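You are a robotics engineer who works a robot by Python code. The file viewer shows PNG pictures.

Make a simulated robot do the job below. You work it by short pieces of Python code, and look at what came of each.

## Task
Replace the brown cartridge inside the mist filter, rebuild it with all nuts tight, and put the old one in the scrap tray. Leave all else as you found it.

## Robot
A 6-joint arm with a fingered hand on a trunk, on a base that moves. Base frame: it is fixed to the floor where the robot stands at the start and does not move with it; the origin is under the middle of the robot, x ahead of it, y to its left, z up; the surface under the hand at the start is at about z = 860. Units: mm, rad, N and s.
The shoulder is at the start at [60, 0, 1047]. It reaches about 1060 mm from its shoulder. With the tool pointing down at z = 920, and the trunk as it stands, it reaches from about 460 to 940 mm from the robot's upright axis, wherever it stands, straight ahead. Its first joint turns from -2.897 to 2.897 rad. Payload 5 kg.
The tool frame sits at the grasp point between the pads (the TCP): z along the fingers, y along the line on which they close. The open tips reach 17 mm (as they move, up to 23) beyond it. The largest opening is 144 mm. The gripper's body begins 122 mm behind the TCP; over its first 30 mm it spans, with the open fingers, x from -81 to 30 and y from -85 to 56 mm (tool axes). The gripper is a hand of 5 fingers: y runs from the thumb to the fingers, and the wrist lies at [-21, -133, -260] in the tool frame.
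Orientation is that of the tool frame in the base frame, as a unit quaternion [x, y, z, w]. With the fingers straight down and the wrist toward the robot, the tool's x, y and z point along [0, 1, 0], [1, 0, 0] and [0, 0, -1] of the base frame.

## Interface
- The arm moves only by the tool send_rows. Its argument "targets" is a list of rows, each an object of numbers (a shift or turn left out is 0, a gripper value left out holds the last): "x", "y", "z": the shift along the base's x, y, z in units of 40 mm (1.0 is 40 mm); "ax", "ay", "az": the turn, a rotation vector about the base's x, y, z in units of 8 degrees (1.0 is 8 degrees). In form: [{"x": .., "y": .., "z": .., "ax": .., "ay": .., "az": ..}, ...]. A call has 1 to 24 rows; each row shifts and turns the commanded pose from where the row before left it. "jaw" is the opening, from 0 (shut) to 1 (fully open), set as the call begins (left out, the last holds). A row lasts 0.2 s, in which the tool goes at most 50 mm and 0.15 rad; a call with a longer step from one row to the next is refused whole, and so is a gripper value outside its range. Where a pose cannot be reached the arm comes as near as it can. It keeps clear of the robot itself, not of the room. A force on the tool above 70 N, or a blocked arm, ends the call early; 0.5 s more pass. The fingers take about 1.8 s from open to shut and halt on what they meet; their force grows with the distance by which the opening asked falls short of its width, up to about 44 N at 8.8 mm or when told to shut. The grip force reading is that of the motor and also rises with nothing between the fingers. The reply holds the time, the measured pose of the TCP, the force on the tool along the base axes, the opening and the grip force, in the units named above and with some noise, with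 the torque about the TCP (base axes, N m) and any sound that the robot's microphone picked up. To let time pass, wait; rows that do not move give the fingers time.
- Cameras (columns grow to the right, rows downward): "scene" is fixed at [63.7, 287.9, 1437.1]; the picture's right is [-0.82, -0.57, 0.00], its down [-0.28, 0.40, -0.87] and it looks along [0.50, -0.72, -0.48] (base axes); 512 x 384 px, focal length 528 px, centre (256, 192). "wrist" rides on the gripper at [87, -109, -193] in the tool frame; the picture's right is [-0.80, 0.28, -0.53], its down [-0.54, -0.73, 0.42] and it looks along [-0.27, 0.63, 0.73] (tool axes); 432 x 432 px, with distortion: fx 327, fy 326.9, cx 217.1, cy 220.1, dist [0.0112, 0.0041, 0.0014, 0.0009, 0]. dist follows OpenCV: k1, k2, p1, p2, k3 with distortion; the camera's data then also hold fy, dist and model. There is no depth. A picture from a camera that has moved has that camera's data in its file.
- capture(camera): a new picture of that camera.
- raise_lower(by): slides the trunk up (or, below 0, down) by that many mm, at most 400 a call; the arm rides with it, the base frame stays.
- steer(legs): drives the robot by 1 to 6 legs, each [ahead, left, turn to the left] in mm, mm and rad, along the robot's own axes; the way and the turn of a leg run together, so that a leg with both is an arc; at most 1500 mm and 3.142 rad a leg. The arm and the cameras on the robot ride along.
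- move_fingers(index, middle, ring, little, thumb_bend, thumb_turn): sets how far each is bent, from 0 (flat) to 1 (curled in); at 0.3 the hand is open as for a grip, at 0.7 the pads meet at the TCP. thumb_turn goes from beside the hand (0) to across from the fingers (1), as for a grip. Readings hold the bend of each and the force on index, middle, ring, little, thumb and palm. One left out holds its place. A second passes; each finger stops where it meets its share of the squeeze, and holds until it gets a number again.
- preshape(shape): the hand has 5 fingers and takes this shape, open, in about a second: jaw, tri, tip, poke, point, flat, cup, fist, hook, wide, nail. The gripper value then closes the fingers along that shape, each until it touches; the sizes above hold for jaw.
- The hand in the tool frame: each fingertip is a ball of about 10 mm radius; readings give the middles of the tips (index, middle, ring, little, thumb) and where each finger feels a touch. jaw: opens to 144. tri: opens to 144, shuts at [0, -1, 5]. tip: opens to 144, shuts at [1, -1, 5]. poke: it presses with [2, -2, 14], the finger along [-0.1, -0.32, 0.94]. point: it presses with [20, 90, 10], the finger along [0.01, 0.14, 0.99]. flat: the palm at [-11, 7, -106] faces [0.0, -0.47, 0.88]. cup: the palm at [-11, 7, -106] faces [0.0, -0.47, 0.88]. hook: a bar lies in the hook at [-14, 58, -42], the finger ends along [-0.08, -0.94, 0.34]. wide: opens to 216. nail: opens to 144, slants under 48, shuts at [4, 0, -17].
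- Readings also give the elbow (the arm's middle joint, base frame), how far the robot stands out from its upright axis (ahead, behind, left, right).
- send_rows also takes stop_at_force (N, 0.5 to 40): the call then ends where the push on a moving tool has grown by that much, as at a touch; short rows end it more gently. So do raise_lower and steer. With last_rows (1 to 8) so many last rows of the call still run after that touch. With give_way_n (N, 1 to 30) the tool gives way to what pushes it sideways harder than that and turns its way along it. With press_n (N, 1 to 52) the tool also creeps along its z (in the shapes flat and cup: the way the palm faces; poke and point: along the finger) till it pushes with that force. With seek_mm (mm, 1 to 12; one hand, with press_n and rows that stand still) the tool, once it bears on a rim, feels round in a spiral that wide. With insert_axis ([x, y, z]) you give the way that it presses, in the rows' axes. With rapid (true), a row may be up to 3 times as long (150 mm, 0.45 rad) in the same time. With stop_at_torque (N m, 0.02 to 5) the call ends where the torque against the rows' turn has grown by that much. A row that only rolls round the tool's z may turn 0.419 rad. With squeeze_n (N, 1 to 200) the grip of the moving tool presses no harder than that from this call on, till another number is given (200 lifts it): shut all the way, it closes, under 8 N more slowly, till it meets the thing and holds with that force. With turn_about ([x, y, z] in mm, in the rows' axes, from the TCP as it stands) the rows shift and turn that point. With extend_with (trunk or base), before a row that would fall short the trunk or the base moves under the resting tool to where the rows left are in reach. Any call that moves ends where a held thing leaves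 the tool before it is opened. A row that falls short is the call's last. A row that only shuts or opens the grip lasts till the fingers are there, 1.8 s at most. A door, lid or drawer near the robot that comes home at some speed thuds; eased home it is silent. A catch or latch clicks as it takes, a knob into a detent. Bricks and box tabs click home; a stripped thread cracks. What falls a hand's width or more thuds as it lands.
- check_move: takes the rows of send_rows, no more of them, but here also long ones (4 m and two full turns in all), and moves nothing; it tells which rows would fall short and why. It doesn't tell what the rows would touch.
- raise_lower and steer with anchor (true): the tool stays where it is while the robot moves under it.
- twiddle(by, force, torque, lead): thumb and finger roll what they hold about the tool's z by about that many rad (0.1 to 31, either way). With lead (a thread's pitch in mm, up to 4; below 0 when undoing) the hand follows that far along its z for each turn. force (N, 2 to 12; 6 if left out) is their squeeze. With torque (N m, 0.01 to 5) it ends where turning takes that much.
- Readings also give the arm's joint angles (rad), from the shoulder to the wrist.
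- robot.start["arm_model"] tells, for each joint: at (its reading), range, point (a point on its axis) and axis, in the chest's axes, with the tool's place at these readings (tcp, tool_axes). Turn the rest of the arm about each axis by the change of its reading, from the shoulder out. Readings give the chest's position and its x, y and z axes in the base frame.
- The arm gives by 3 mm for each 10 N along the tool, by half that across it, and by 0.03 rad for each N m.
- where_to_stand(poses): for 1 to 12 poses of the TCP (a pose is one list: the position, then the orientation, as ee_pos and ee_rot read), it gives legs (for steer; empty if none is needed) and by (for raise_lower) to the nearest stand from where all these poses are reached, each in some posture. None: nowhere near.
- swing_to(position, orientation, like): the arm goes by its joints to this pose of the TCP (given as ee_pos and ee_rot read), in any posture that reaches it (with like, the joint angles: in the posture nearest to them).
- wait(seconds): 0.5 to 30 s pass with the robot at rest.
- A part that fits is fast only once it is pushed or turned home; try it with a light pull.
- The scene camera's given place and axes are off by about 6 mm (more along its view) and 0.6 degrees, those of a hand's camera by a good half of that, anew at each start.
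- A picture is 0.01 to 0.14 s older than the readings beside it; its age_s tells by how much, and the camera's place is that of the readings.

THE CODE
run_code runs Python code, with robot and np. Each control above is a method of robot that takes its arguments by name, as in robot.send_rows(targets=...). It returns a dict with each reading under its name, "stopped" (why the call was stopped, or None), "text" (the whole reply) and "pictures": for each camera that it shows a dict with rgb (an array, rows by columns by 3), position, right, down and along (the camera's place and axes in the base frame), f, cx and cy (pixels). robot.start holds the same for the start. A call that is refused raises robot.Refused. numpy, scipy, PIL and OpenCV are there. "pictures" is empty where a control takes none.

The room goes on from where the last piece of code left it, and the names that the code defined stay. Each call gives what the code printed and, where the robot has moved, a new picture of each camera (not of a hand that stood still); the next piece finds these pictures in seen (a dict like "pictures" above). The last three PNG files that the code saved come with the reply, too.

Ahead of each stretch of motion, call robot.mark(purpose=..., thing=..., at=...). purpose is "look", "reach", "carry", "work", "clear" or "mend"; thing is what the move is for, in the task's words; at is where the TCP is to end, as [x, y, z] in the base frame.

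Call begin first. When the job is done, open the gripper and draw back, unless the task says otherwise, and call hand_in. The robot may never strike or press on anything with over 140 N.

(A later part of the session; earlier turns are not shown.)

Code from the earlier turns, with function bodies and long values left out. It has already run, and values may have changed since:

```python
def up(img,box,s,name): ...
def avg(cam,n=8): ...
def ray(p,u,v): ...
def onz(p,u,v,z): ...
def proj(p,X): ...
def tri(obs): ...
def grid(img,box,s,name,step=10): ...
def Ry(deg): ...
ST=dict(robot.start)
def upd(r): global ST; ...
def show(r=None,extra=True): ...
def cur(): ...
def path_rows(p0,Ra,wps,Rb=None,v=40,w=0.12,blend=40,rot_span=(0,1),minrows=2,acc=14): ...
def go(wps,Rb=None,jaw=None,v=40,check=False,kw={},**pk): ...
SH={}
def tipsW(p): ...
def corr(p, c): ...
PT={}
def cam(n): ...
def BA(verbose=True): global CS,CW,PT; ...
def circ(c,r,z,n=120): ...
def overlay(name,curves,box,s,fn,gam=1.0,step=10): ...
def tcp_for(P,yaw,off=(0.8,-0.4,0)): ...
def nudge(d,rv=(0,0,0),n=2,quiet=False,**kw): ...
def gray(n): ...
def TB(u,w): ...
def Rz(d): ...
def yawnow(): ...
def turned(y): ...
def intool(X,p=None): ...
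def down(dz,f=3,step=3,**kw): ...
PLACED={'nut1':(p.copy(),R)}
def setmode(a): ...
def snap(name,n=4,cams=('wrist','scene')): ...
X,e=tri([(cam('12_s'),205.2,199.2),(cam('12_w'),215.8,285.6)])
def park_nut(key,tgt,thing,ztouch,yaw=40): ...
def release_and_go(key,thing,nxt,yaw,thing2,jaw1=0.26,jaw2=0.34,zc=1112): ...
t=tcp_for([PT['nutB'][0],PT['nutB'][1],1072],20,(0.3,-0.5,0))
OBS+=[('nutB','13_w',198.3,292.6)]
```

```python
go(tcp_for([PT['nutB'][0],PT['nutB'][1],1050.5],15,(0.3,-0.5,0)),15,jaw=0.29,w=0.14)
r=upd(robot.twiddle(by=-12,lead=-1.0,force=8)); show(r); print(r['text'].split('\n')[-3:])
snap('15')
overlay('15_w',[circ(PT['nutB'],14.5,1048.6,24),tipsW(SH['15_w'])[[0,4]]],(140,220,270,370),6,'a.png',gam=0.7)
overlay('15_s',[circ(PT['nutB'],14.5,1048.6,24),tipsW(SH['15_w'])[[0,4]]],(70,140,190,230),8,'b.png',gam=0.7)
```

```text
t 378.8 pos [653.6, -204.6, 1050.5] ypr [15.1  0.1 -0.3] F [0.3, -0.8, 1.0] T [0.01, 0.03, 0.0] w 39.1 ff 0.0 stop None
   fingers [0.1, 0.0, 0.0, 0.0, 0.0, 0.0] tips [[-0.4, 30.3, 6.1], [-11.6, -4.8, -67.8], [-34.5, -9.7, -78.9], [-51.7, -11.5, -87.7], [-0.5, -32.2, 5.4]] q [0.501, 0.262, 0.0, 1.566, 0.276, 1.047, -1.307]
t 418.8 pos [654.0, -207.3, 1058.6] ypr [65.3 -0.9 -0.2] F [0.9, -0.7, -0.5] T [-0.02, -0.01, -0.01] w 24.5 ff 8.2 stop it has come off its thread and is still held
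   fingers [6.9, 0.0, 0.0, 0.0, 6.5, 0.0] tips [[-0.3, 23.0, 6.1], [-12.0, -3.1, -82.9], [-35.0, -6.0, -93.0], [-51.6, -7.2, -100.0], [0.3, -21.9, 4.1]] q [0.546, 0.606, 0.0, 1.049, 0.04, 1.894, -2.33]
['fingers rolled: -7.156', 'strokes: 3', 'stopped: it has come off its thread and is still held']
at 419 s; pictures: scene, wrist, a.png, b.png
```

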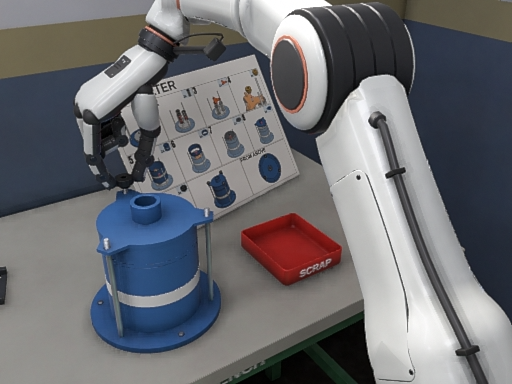

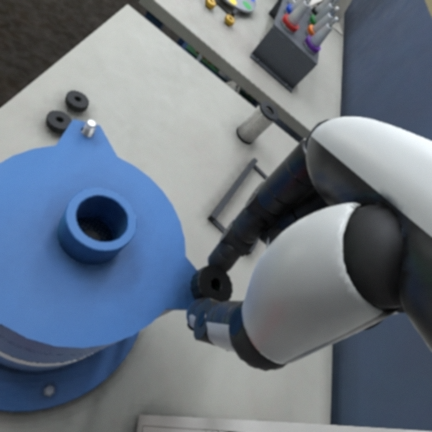

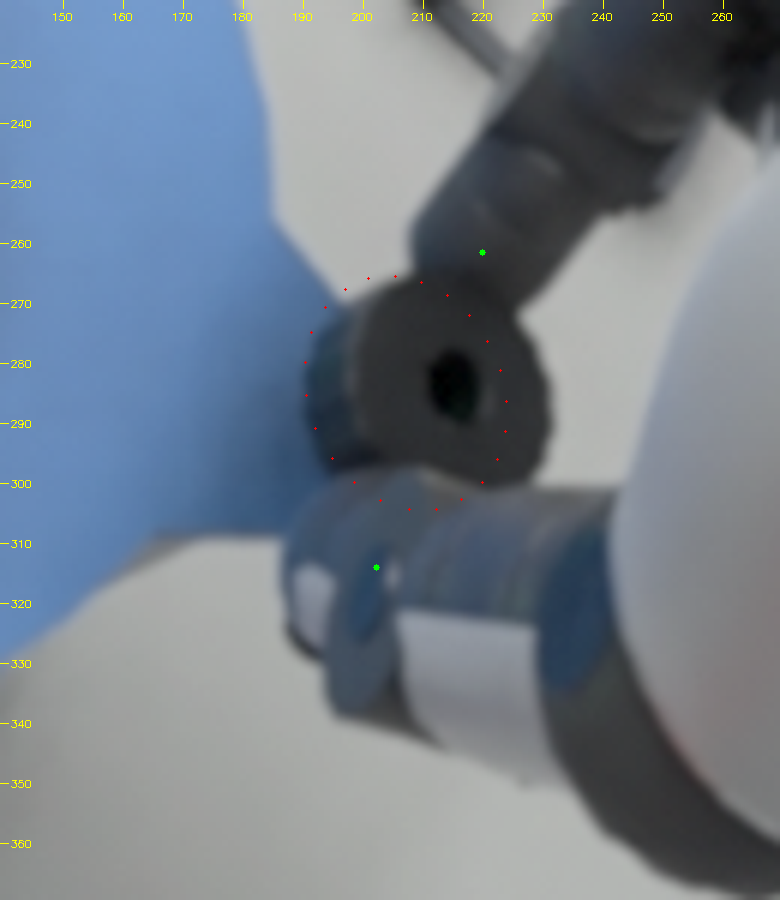

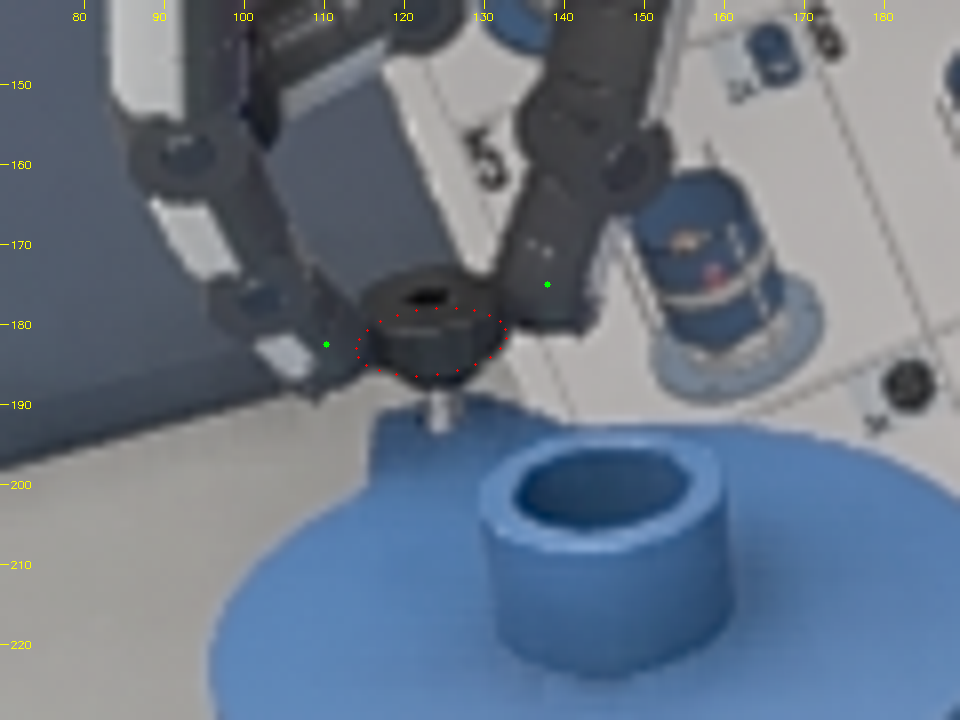

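```python
X,e=tri([(cam('15_s'),122.8,176.4),(cam('15_w'),215.2,283.7)]); print(X,e,intool(X))
park_nut('nut3',TB(860,65),'back nut of the mist filter',878.5+max(intool(X)[2],-1),yaw=50)
```

```text
[ 655.3 -205.8 1057.6] [0.4, 0.4] [-0.5  1.9  1. ]
t 419.7 pos [653.5, -206.4, 1073.0] ypr [65.3 -1.  -0.2] F [0.3, -0.6, 0.3] T [-0.01, 0.02, -0.01] w 25.2 ff 11.9 stop None
   fingers [10.3, 0.1, 0.1, 0.0, 10.4, 0.1] tips [[0.0, 22.3, 5.6], [-12.0, -3.1, -82.9], [-35.0, -6.0, -93.0], [-51.6, -7.2, -100.0], [0.3, -21.9, 4.1]] q [0.546, 0.604, 0.0, 1.018, 0.023, 1.93, -2.327]
t 424.4 pos [594.9, 164.9, 892.4] ypr [50.1 -1.  -0.6] F [0.5, -0.8, 0.0] T [0.03, 0.01, 0.0] w 23.5 ff 12.3 stop None
   fingers [10.4, 0.0, 0.1, 0.0, 10.4, 0.0] tips [[0.1, 21.8, 5.6], [-12.0, -3.1, -82.9], [-35.0, -6.0, -93.0], [-51.6, -7.2, -100.0], [0.3, -21.9, 4.1]] q [-0.11, 0.236, 0.0, 2.018, 0.714, 0.644, -1.623]
t 426.5 pos [593.7, 166.2, 877.1] ypr [50.1 -1.  -0.6] F [-1.1, -0.4, 0.9] T [-0.01, 0.0, -0.02] w 23.1 ff 12.1 stop stopped in row 7: the force on the tool changed by as much as was asked; the commanded pose now lies on the row's line, as far along as the tool got
   fingers [10.5, 0.1, 0.0, 0.0, 10.7, 0.0] tips [[0.0, 22.8, 5.1], [-12.0, -3.1, -82.9], [-35.0, -6.0, -93.0], [-51.6, -7.2, -100.0], [0.3, -21.9, 4.1]] q [-0.112, 0.257, 0.0, 2.03, 0.763, 0.62, -1.665]
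at 426 s; pictures: scene, wrist
```

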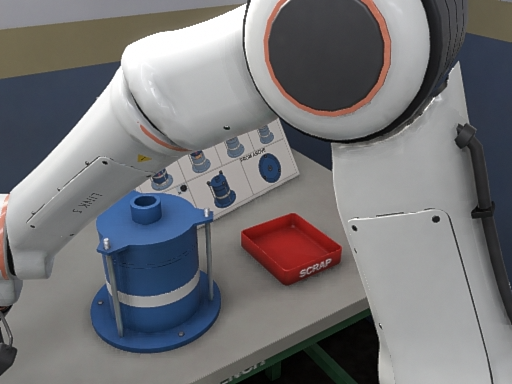

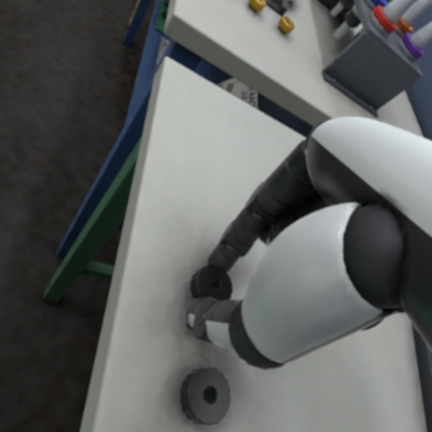

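```python
C=np.mean([PT['nutF'],PT['nutR'],PT['nutB']],0); print(C,PT['spig'])
release_and_go('nut3','back nut of the mist filter',[573.5,-171.5,1105],40,'lid of the mist filter',jaw1=0.3)
r=upd(robot.preshape(shape='tri')); show(r)
snap('16')
overlay('16_w',[circ(PT['spig'],21.5,1057,40),tipsW(SH['16_w'])[[0,1,4]]],(0,120,432,432),2,'a.png',gam=0.7,step=20)
```

```text
[ 572.9 -171.  1048.4] [ 573.9 -172.  1057.1]
t 428.2 pos [593.8, 166.1, 877.0] ypr [50.1 -1.  -0.6] F [0.1, -0.3, -0.1] T [-0.03, -0.02, -0.02] w 45.1 ff 0.1 stop None
   fingers [0.0, 0.0, 0.0, 0.0, 0.2, 0.1] tips [[-0.5, 32.5, 6.0], [-13.0, -5.2, -69.0], [-35.0, -8.9, -78.4], [-51.9, -10.0, -90.2], [-0.9, -33.1, 3.6]] q [-0.112, 0.257, 0.0, 2.03, 0.763, 0.62, -1.665]
t 432.8 pos [574.1, -173.8, 1105.8] ypr [39.8  0.1  0.2] F [-1.3, -0.7, 1.2] T [0.01, 0.0, -0.02] w 43.3 ff 0.1 stop None
   fingers [0.1, 0.0, 0.1, 0.1, 0.1, 0.0] tips [[0.6, 32.4, 6.1], [-11.7, -4.8, -67.2], [-35.8, -10.1, -79.0], [-52.1, -12.3, -87.5], [-0.9, -33.1, 3.6]] q [0.576, 0.159, 0.0, 1.564, 0.209, 1.508, -1.857]
t 433.7 pos [574.3, -173.5, 1105.9] ypr [39.8  0.1  0.2] F [0.0, -0.4, -0.2] T [0.01, -0.03, 0.0] w 134.6 ff 0.1 stop None
   fingers [0.0, 0.0, 0.1, 0.0, 0.0, 0.0] tips [[10.5, 75.3, 6.7], [-12.8, 77.4, 6.5], [-35.8, -10.1, -79.0], [-52.1, -12.3, -87.5], [0.3, -81.9, 3.1]] q [0.574, 0.159, 0.0, 1.564, 0.209, 1.508, -1.857]
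at 438 s; pictures: scene, wrist, a.png
```

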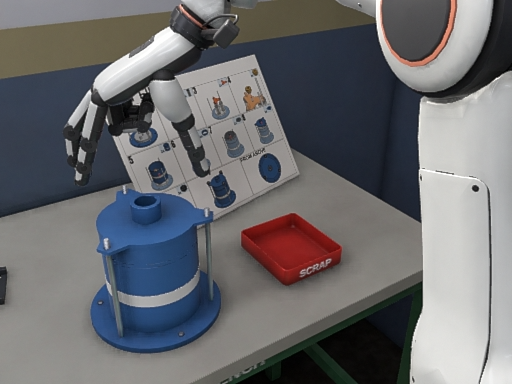

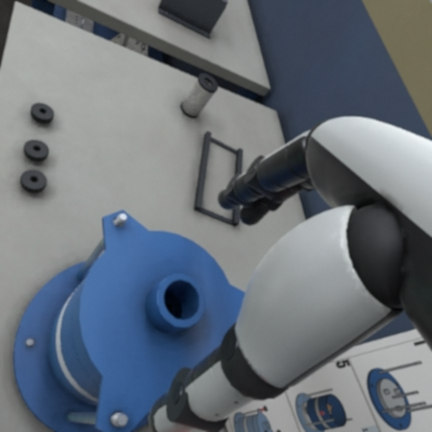

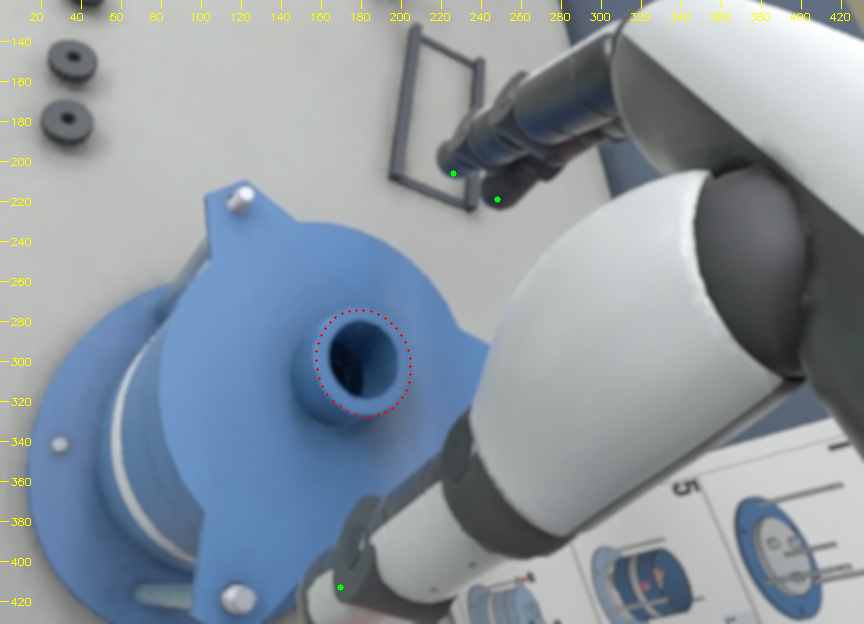

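```python
grid((255*(SH['16_w']['rgb']/255.)**.7).astype(np.uint8),(10,200,220,432),4,'a.png')
r=go(tcp_for([573.7,-171.7,1052],40,(-0.6,0.5,0)),40,jaw=0.45,v=14)
snap('17',3)
robot.mark(purpose='reach',thing='lid of the mist filter',at=[573.7,-171.7,1052])
r=nudge([0,0,0],n=1,jaw=0.0,squeeze_n=20); print(r['text'])
snap('18',4)
```

```text
t 441.8 pos [573.1, -169.6, 1050.8] ypr [40.2 -0.2 -0.2] F [0.3, 0.9, 0.0] T [0.0, 0.01, 0.0] w 67.9 ff 0.1 stop None
   fingers [0.0, 0.0, 0.1, 0.0, 0.0, 0.0] tips [[11.3, 43.4, 7.1], [-12.5, 44.2, 6.0], [-35.8, -10.1, -79.0], [-52.1, -12.3, -87.5], [0.2, -45.0, 4.9]] q [0.571, 0.169, 0.0, 1.682, 0.284, 1.377, -1.899]
t 443.7 pos [573.1, -169.4, 1050.6] ypr [40.2 -0.2 -0.1] F [-0.2, 0.6, -0.2] T [0.03, -0.03, 0.01] w 35.0 ff 20.8 stop None
   fingers [8.9, 9.0, 0.0, 0.0, 17.9, 0.1] tips [[11.3, 25.8, 6.7], [-13.4, 25.4, 6.6], [-34.8, -9.9, -85.3], [-50.6, -10.8, -94.1], [0.0, -30.0, 3.3]] q [0.571, 0.169, 0.0, 1.684, 0.284, 1.377, -1.901]
clock: 443.7
ee_pos: [573.1, -169.4, 1050.6]
ee_rot: [0.421, 0.907, 0.0, 0.002]
wrist_force: [-0.2, 0.6, -0.2]
mean force: [-0.08, 0.17, 0.02]
torque: [0.03, -0.03, 0.01]
width: 35.0
finger_force: 20.8
shape: tri
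bend: [0.61, 0.61, 0.98, 1.0, 0.6, 1.0]
finger forces: [8.9, 9.0, 0.0, 0.0, 17.9, 0.1]
fingertips: [[11.3, 25.8, 6.7], [-13.4, 25.4, 6.6], [-34.8, -9.9, -85.3], [-50.6, -10.8, -94.1], [0.0, -30.0, 3.3]]
touch: [[8.7, 19.6, 5.8], [-10.8, 18.8, 5.8], -, -, [0.0, -22.5, 4.1]]
joint angles: [0.571, 0.169, 0.0, 1.684, 0.284, 1.377, -1.901]
elbow: [141.1, -49.8, 1387.4]
joints allow a turn about the tool's z of: [3.491, -0.873]
trunk travel left (down, up): [-456.0, 134.0]
robot x, y, heading: [-2.3, -0.9, 0.001]
stands out: [655.0, 319.0, 319.0, 333.0]
chest position: [1.1, 0.2, 1045.8]
chest axes: [[1.0, 0.0, -0.0008], [0.0, 1.0, 0.0002], [0.0008, -0.0002, 1.0]]
at 444 s; pictures: scene, wrist, a.png
```

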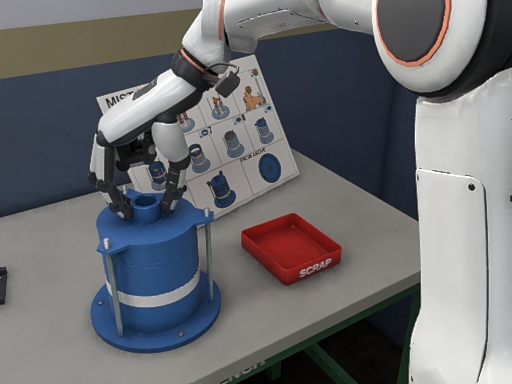

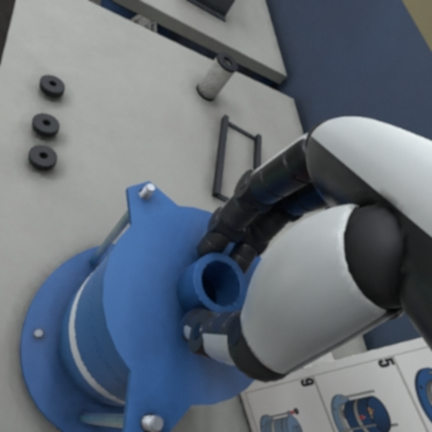

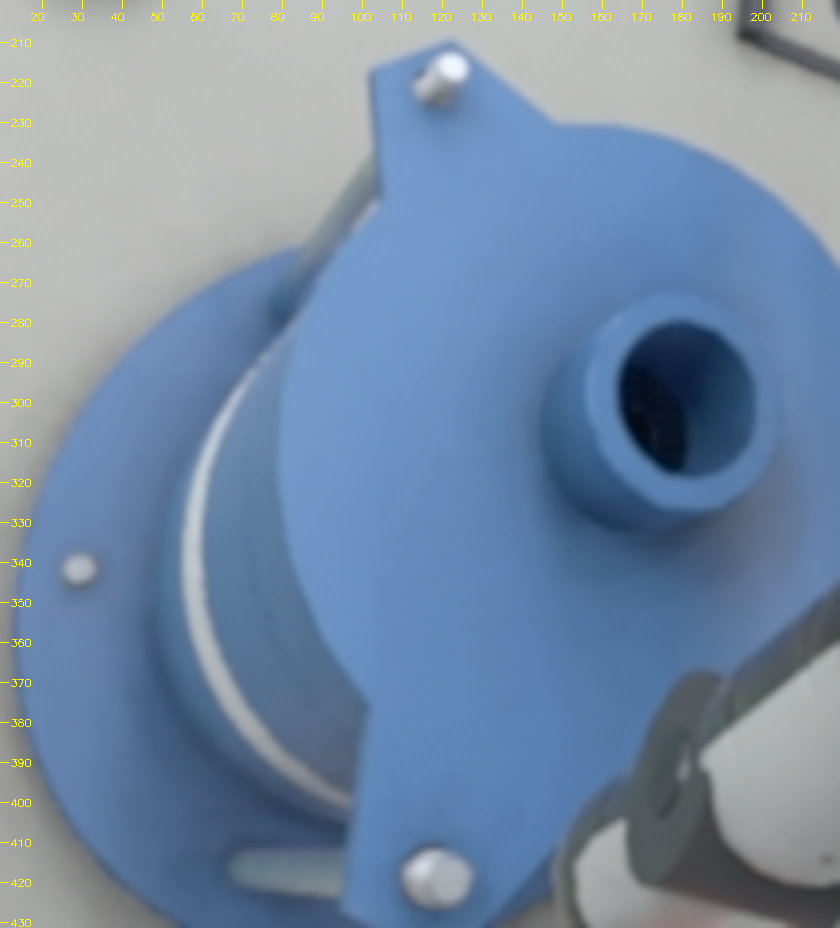

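```python
GR={'lid':cur()}
tl=TB(985,135)
robot.mark(purpose='carry',thing='lid of the mist filter',at=[tl[0],tl[1],885])
nudge([0,0,24],n=6,stop_at_force=12)
snap('19',4)
grid((255*(SH['19_w']['rgb']/255.)**.7).astype(np.uint8),(10,160,260,432),4,'a.png')
grid((255*(SH['19_s']['rgb']/255.)**.7).astype(np.uint8),(80,150,250,290),6,'b.png')
```

```text
t 445.4 pos [573.7, -171.3, 1076.3] ypr [40.2 -0.2 -0.2] F [0.0, -0.3, -3.3] T [0.01, -0.01, 0.05] w 34.5 ff 20.4 stop None
   fingers [8.8, 9.0, 0.1, 0.0, 18.1, 0.0] tips [[11.3, 25.8, 6.7], [-13.4, 25.4, 6.6], [-35.8, -6.6, -93.0], [-52.4, -8.4, -101.1], [0.0, -30.0, 3.3]] q [0.571, 0.161, 0.0, 1.637, 0.251, 1.429, -1.881]
at 445 s; pictures: scene, wrist, a.png, b.png
```

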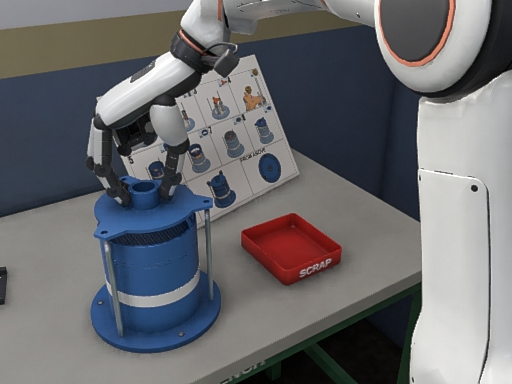

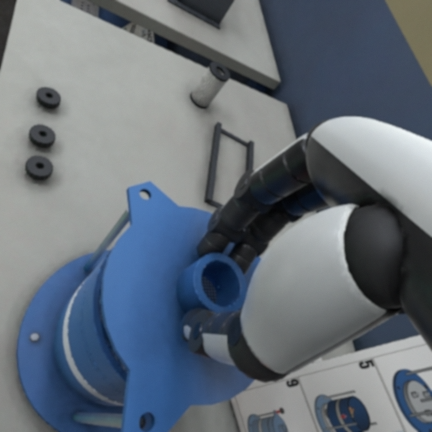

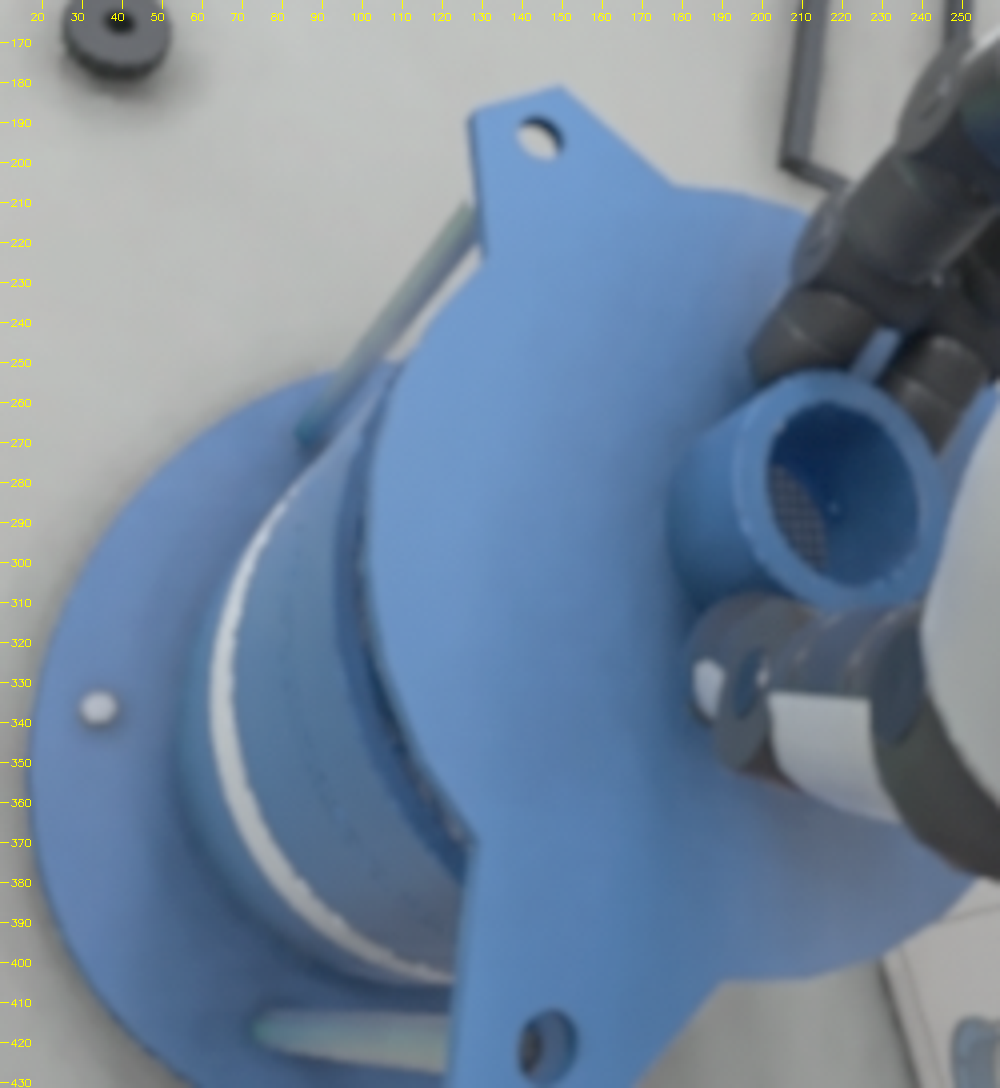

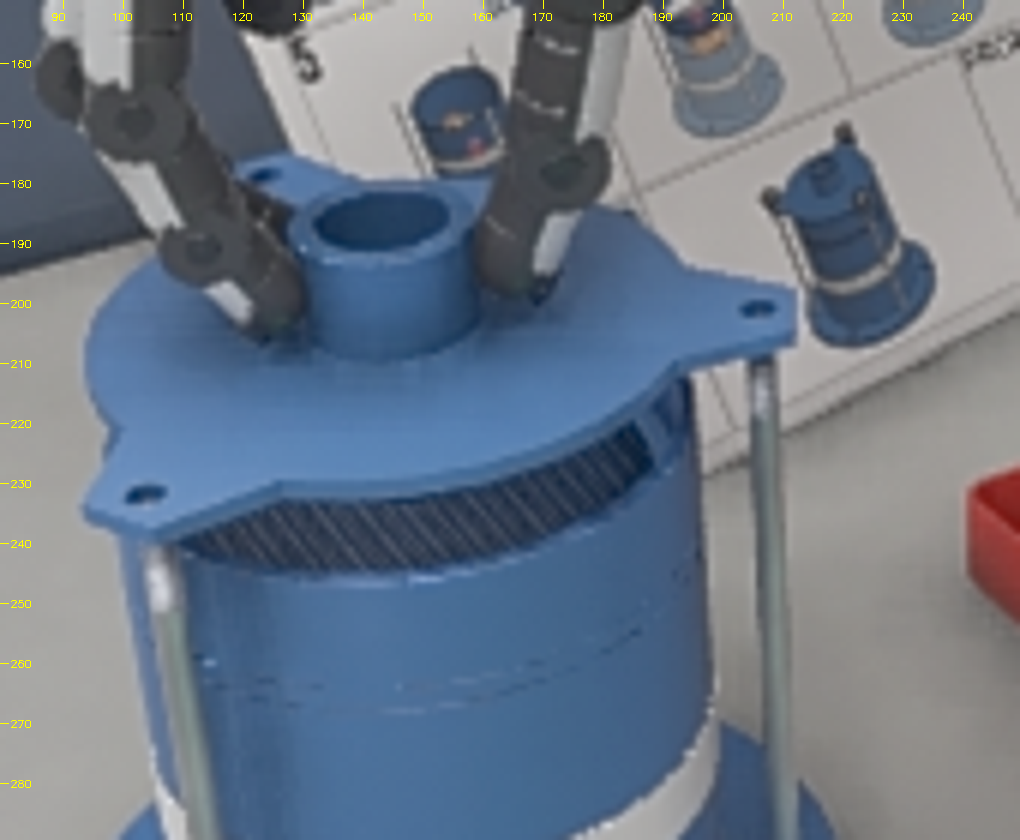

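```python
p,R=cur()
go([[p[0],p[1],1125],[tl[0],tl[1],1100],[tl[0],tl[1],900]],turned(50),blend=70,rot_span=(0.15,0.8))
if not ST['stopped']: down(24,3,2.5)
snap('20',3,('wrist',))
```

```text
t 450.4 pos [705.4, 255.6, 899.1] ypr [49.8 -0.1 -0.1] F [-0.3, 0.6, -3.2] T [-0.02, 0.02, 0.01] w 34.1 ff 19.9 stop None
   fingers [9.0, 9.9, 0.1, 0.1, 18.2, 0.1] tips [[12.5, 27.7, 6.6], [-13.4, 25.4, 6.6], [-35.8, -6.6, -93.0], [-52.4, -8.4, -101.1], [0.0, -30.0, 3.3]] q [-0.239, 0.539, 0.0, 1.552, 0.48, 0.71, -1.283]
t 452.5 pos [705.9, 254.6, 886.1] ypr [49.8 -0.1 -0.1] F [-0.2, -0.9, -1.6] T [0.05, -0.01, -0.01] w 34.1 ff 20.2 stop stopped in row 8: the force on the tool changed by as much as was asked; the commanded pose now lies on the row's line, as far along as the tool got
   fingers [8.6, 10.3, 0.0, 0.0, 18.3, 0.1] tips [[11.6, 26.1, 5.8], [-13.1, 26.2, 4.2], [-35.8, -6.6, -93.0], [-52.4, -8.4, -101.1], [0.0, -30.0, 3.3]] q [-0.237, 0.555, 0.0, 1.56, 0.511, 0.686, -1.304]
at 452 s; pictures: scene, wrist
```

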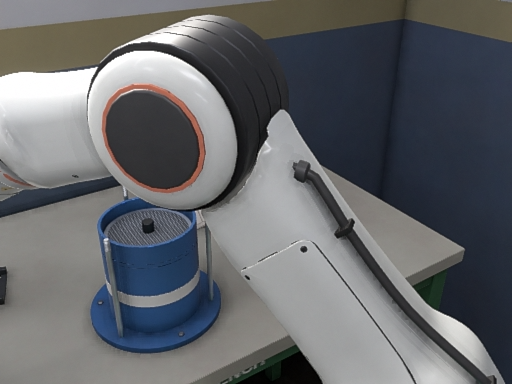

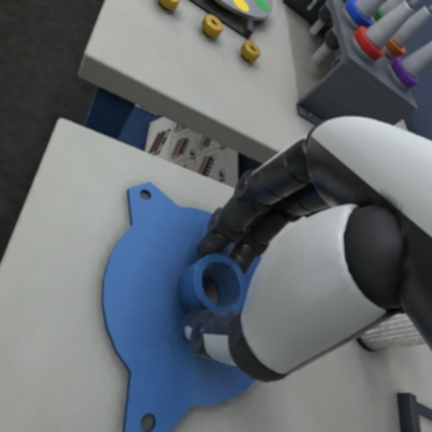

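```python
snap('20',8,('scene',))
OBS+=[('tipF','16_w',122.4,216.4),('tipR','16_w',122.0,418.5),('spig','16_w',180.9,299.5),('bolt','16_w',29.3,341.5),('tipR','19_s',206.0,208.8,1.5)]
OBS=OBS[:-1]+[('tipR','9_w',195.0,295.0,1.2)]
BA()
C=np.array([573.4,-171.4])
cv=[circ(C,72,1028),circ(C,66,1028),circ(C,64,1012),circ(C,8,1028,20),circ(C,72,995),circ(C,72,990)]
overlay('20_s',cv,(85,185,225,300),8,'a.png',gam=0.7)
grid((255*(SH['20_s']['rgb']/255.)**.7).astype(np.uint8),(85,185,225,300),8,'b.png')
```

```text
CS [0.1, -0.76, 1.62, 0.25, 0.38, -0.08] CW [-1.43, 1.55, 1.84, -0.23, 0.08, -0.11] rms 0.47 max 1.3
bolt [ 490.3 -137.4  871.9] [1.  0.8 1.8]
nutB [ 653.5 -204.  1049. ] [1.4 0.9 1.5]
nutF [ 560.6  -83.8 1048.5] [1.1 0.7 1.4]
nutR [ 502.8 -224.5 1049.2] [1.1 0.9 1.2]
rodF [562.5 -85.1 869. ] [1.3 0.8 2. ]
rodR [ 504.1 -226.2  869.3] [1.3 1.1 2. ]
spig [ 572.6 -171.3 1058.1] [1.1 0.8 1.3]
tipF [ 561.1  -84.6 1043.7] [1.  0.6 1.2]
tipR [ 501.6 -224.3 1049.3] [1.6 1.2 4.1]
at 452 s; pictures: a.png, b.png
```

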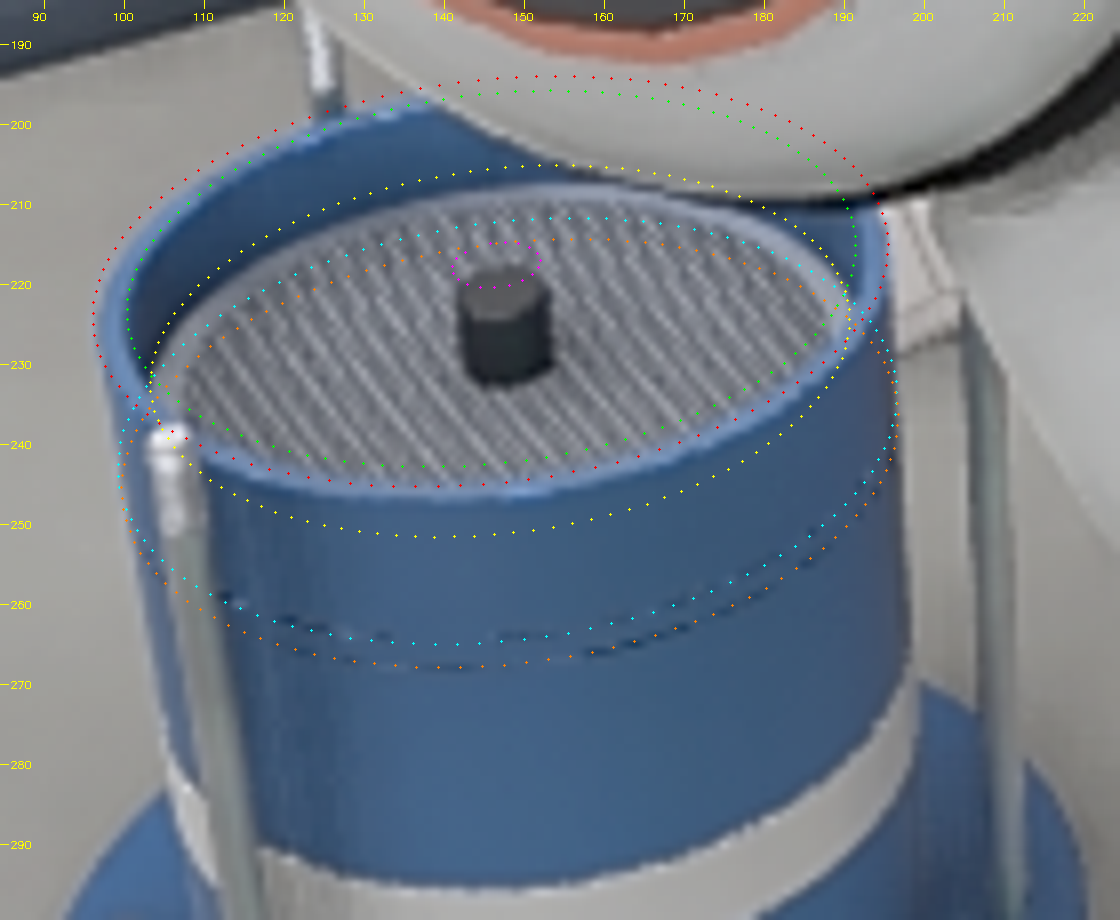

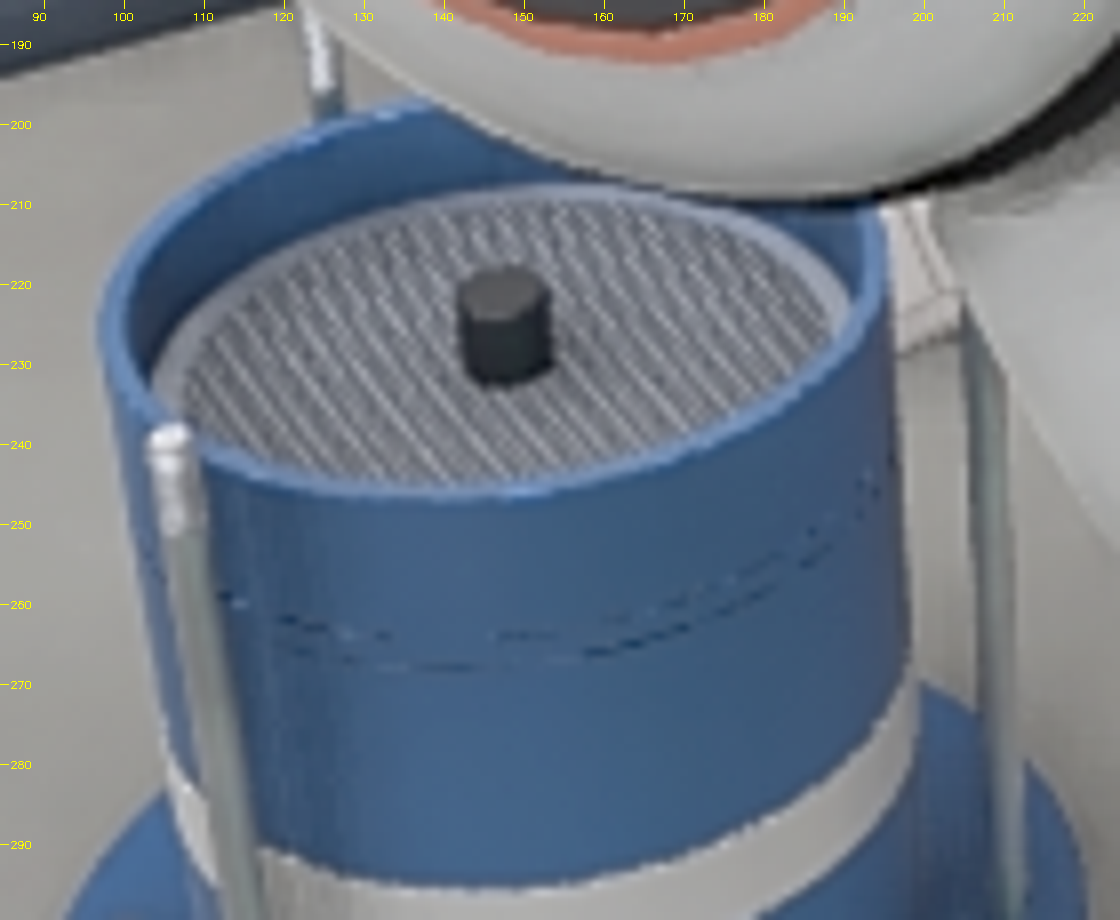

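```python
nudge([0,0,-0.8],n=1,quiet=True)
release_and_go('lid','lid of the mist filter',[575,-168,1100],65,'top ring with its mesh disc',jaw1=0.42)
r=upd(robot.preshape(shape='wide')); show(r)
r=upd(robot.wait(seconds=0.5)); print(r['text'])
snap('21')
```

```text
t 454.4 pos [706.0, 254.2, 885.9] ypr [49.8 -0.1 -0.1] F [-0.3, 0.3, -0.2] T [0.02, 0.04, -0.05] w 59.6 ff 0.0 stop None
   fingers [0.1, 0.0, 0.0, 0.0, 0.0, 0.0] tips [[11.6, 40.6, 6.1], [-12.6, 40.5, 5.5], [-34.4, -9.6, -80.4], [-51.6, -10.4, -90.8], [0.3, -42.8, 4.3]] q [-0.237, 0.557, 0.0, 1.56, 0.511, 0.688, -1.306]
t 459.5 pos [574.4, -167.6, 1098.1] ypr [65.   0.1  0.1] F [1.0, 0.0, -0.1] T [-0.05, 0.02, 0.01] w 59.6 ff 0.1 stop None
   fingers [0.1, 0.1, 0.0, 0.1, 0.0, 0.0] tips [[11.6, 40.6, 6.1], [-12.6, 40.5, 5.5], [-35.5, -10.2, -78.1], [-50.9, -11.1, -87.7], [0.3, -42.8, 4.3]] q [0.557, 0.325, 0.0, 1.367, 0.038, 1.881, -2.34]
t 460.4 pos [574.5, -167.4, 1098.5] ypr [65.2  0.1  0. ] F [0.2, -0.5, -0.2] T [0.03, -0.05, -0.04] w 214.7 ff 0.1 stop None
   fingers [0.0, 0.0, 0.0, 0.0, 0.0, 0.0] tips [[7.7, 115.8, -24.7], [-15.1, 115.6, -22.5], [-39.2, 112.2, -25.2], [-67.4, 101.5, -44.2], [-3.2, -117.7, -20.9]] q [0.559, 0.325, 0.0, 1.365, 0.04, 1.885, -2.342]
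clock: 460.9
ee_pos: [574.3, -167.7, 1098.4]
ee_rot: [0.216, 0.976, 0.0, -0.001]
wrist_force: [-0.1, -0.1, 0.6]
mean force: [0.47, -0.04, -0.29]
torque: [0.0, -0.02, 0.0]
width: 215.7
finger_force: 0.1
shape: wide
bend: [0.14, 0.15, 0.12, 0.0, 0.0, 1.0]
finger forces: [0.1, 0.0, 0.0, 0.0, 0.1, 0.1]
fingertips: [[8.4, 116.2, -25.2], [-16.0, 118.0, -24.2], [-39.3, 119.5, -29.2], [-65.3, 113.1, -57.9], [0.2, -120.0, -23.5]]
joint angles: [0.559, 0.325, 0.0, 1.367, 0.038, 1.883, -2.34]
elbow: [186.3, -76.9, 1367.3]
trunk travel left (down, up): [-456.0, 134.0]
robot x, y, heading: [-2.3, -0.9, 0.001]
stands out: [696.0, 319.0, 319.0, 364.0]
chest position: [0.7, -0.6, 1045.6]
chest axes: [[1.0, 0.0, -0.001], [0.0, 1.0, 0.0003], [0.001, -0.0003, 1.0]]
at 461 s; pictures: scene, wrist
```

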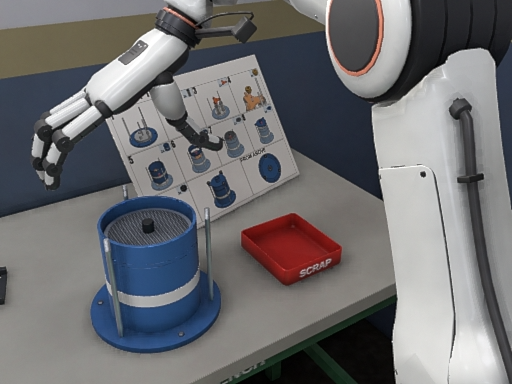

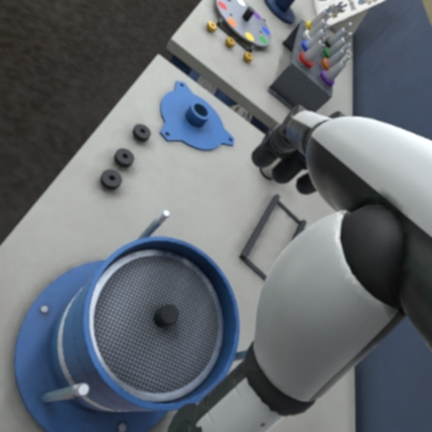

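```python
C=np.array([572.8,-171.3])
RODS={'F':np.array([561.1,-84.3]),'R':np.array([502.7,-224.7]),'B':np.array([653.7,-204.1])}
cv=[circ(C,71.5,1026),circ(C,67.5,1026),circ(C,64,1007),circ(C,8,1021,20),[np.r_[v,1044] for v in RODS.values()]]
overlay('21_w',cv,(10,195,260,432),4,'a.png',gam=0.7)
overlay('21_s',cv,(85,175,225,300),8,'b.png',gam=0.7)
```

```text
at 461 s; pictures: a.png, b.png
```

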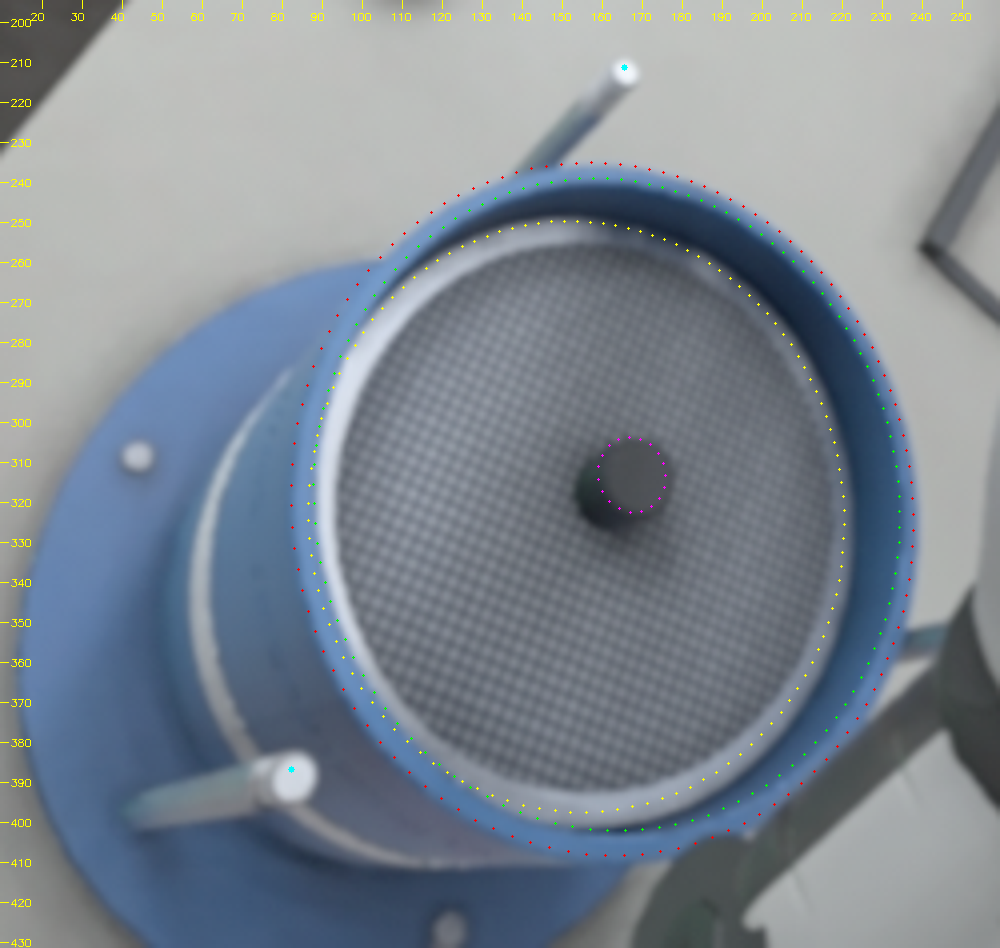

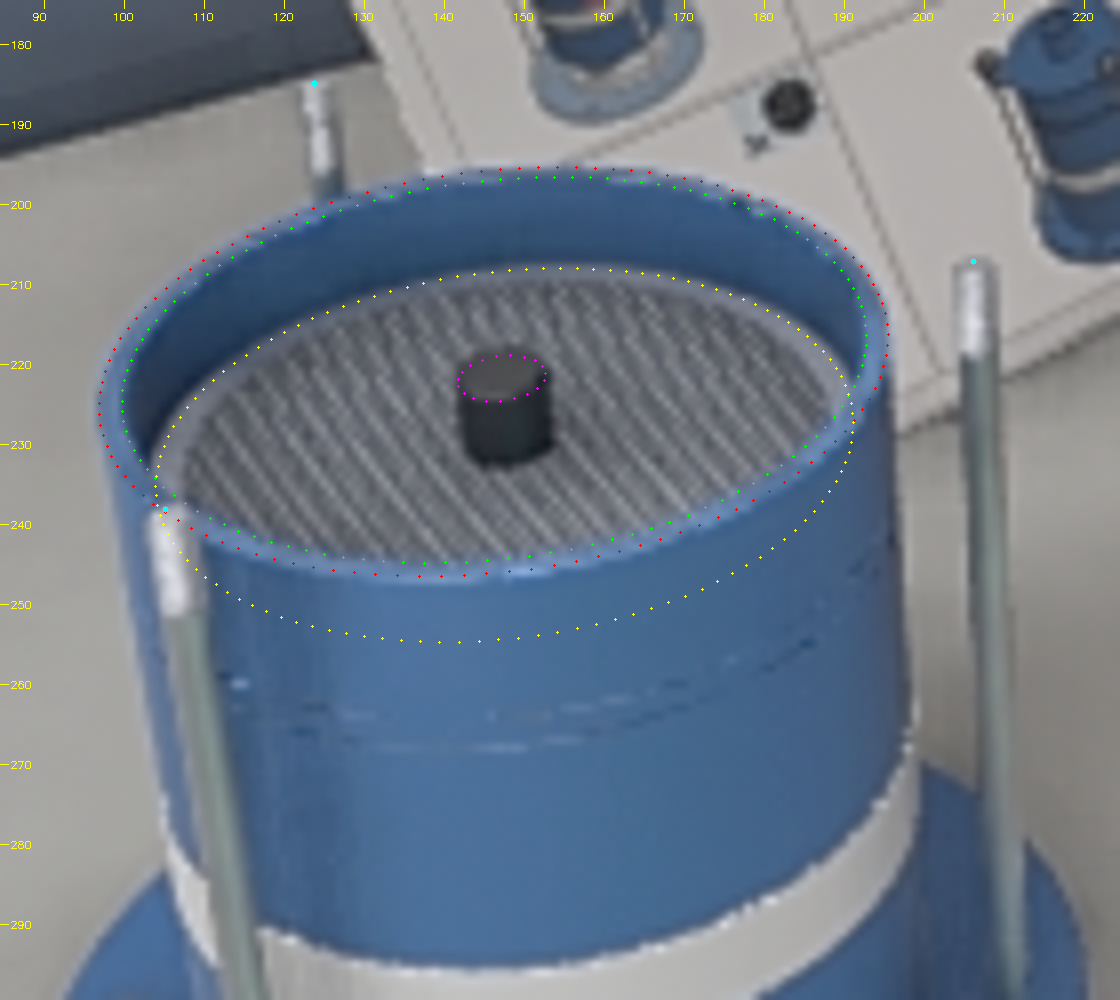

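```python
t=tcp_for([C[0],C[1],1016],65,(-4,0,0))
robot.mark(purpose='reach',thing='top ring with its mesh disc',at=list(t))
go([[t[0],t[1],1075],t],65,jaw=0.77,v=20,kw=dict(stop_at_force=8))
snap('22',3)
up(SH['22_s']['rgb'],(30,110,260,300),5,'a.png')
```

```text
t 464.6 pos [571.0, -167.3, 1016.7] ypr [65.   0.1  0.1] F [-0.4, 0.2, 0.5] T [-0.02, 0.01, -0.02] w 167.0 ff 0.1 stop None
   fingers [0.0, 0.0, 0.1, 0.0, 0.0, 0.1] tips [[8.4, 92.2, -1.8], [-16.0, 92.7, -0.9], [-38.6, 94.3, -5.9], [-61.2, 91.3, -33.1], [0.9, -94.5, -4.1]] q [0.564, 0.346, 0.0, 1.538, 0.143, 1.679, -2.368]
at 465 s; pictures: scene, wrist, a.png
```

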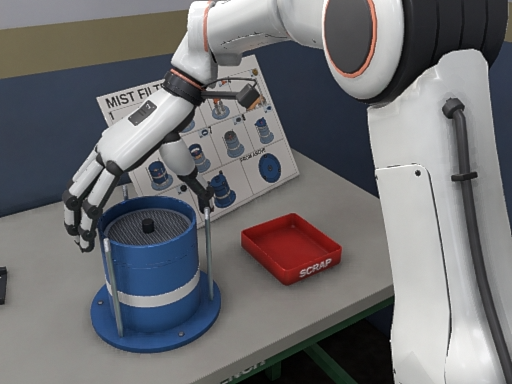

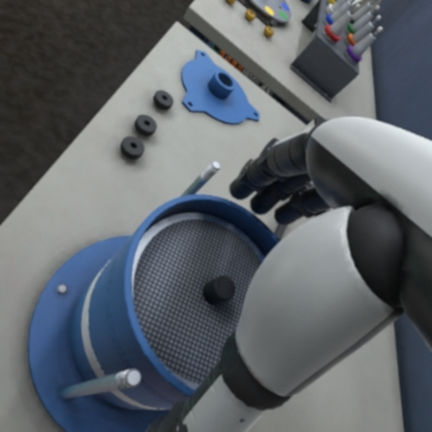

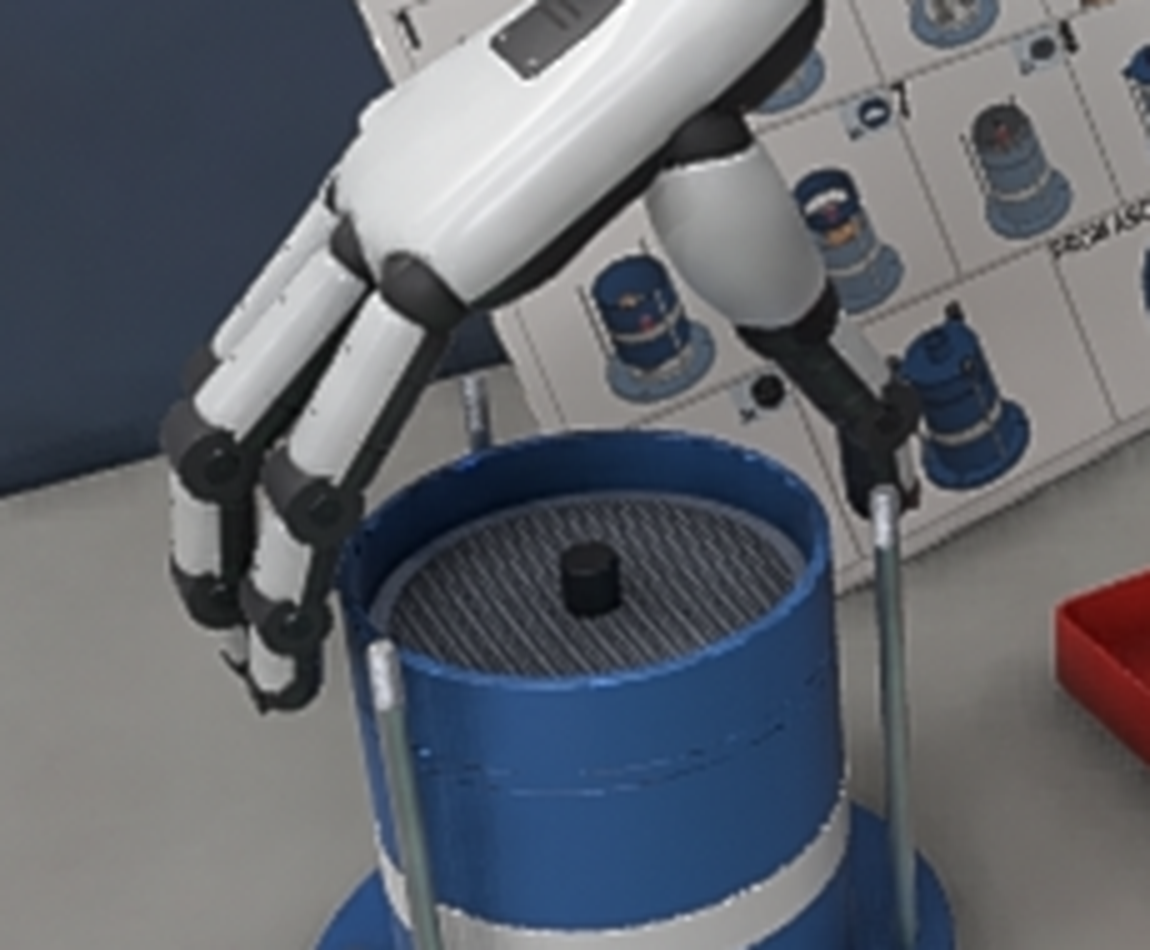

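```python
r=nudge([-1.3,-2.0,-1.5],n=1,quiet=True)
r=nudge([0,0,0],n=1,jaw=0.56,squeeze_n=25); print(r['text'])
snap('23',4)
```

```text
t 466.4 pos [568.6, -169.4, 1018.1] ypr [65.2 -0.1  0.6] F [-0.9, 0.0, 3.9] T [0.39, -0.11, -0.03] w 140.7 ff 24.9 stop None
   fingers [25.4, 5.6, 0.1, 0.0, 28.4, 0.0] tips [[8.8, 83.5, 3.8], [-15.8, 80.2, 5.5], [-38.7, 75.7, 0.0], [-61.3, 76.3, -23.7], [0.7, -81.1, 2.8]] q [0.572, 0.347, 0.0, 1.536, 0.147, 1.689, -2.381]
clock: 466.4
ee_pos: [568.6, -169.4, 1018.1]
ee_rot: [0.215, 0.977, 0.005, 0.0]
wrist_force: [-0.9, 0.0, 3.9]
mean force: [-0.33, 0.16, 1.7]
torque: [0.39, -0.11, -0.03]
width: 140.7
finger_force: 24.9
shape: wide
bend: [0.28, 0.31, 0.34, 0.33, 0.31, 0.97]
finger forces: [25.4, 5.6, 0.1, 0.0, 28.4, 0.0]
fingertips: [[8.8, 83.5, 3.8], [-15.8, 80.2, 5.5], [-38.7, 75.7, 0.0], [-61.3, 76.3, -23.7], [0.7, -81.1, 2.8]]
touch: [[9.6, 71.6, -8.0], [-14.7, 72.0, 6.3], -, -, [-0.3, -69.7, -8.8]]
joint angles: [0.572, 0.347, 0.0, 1.536, 0.147, 1.689, -2.381]
elbow: [192.0, -84.1, 1364.4]
joints allow a turn about the tool's z of: [1.396, -0.524]
trunk travel left (down, up): [-456.0, 134.0]
robot x, y, heading: [-2.3, -0.9, 0.001]
stands out: [669.0, 319.0, 319.0, 369.0]
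chest position: [0.5, -0.5, 1045.6]
chest axes: [[1.0, 0.0001, -0.0007], [-0.0001, 1.0, 0.0002], [0.0007, -0.0002, 1.0]]
at 466 s; pictures: scene, wrist
```

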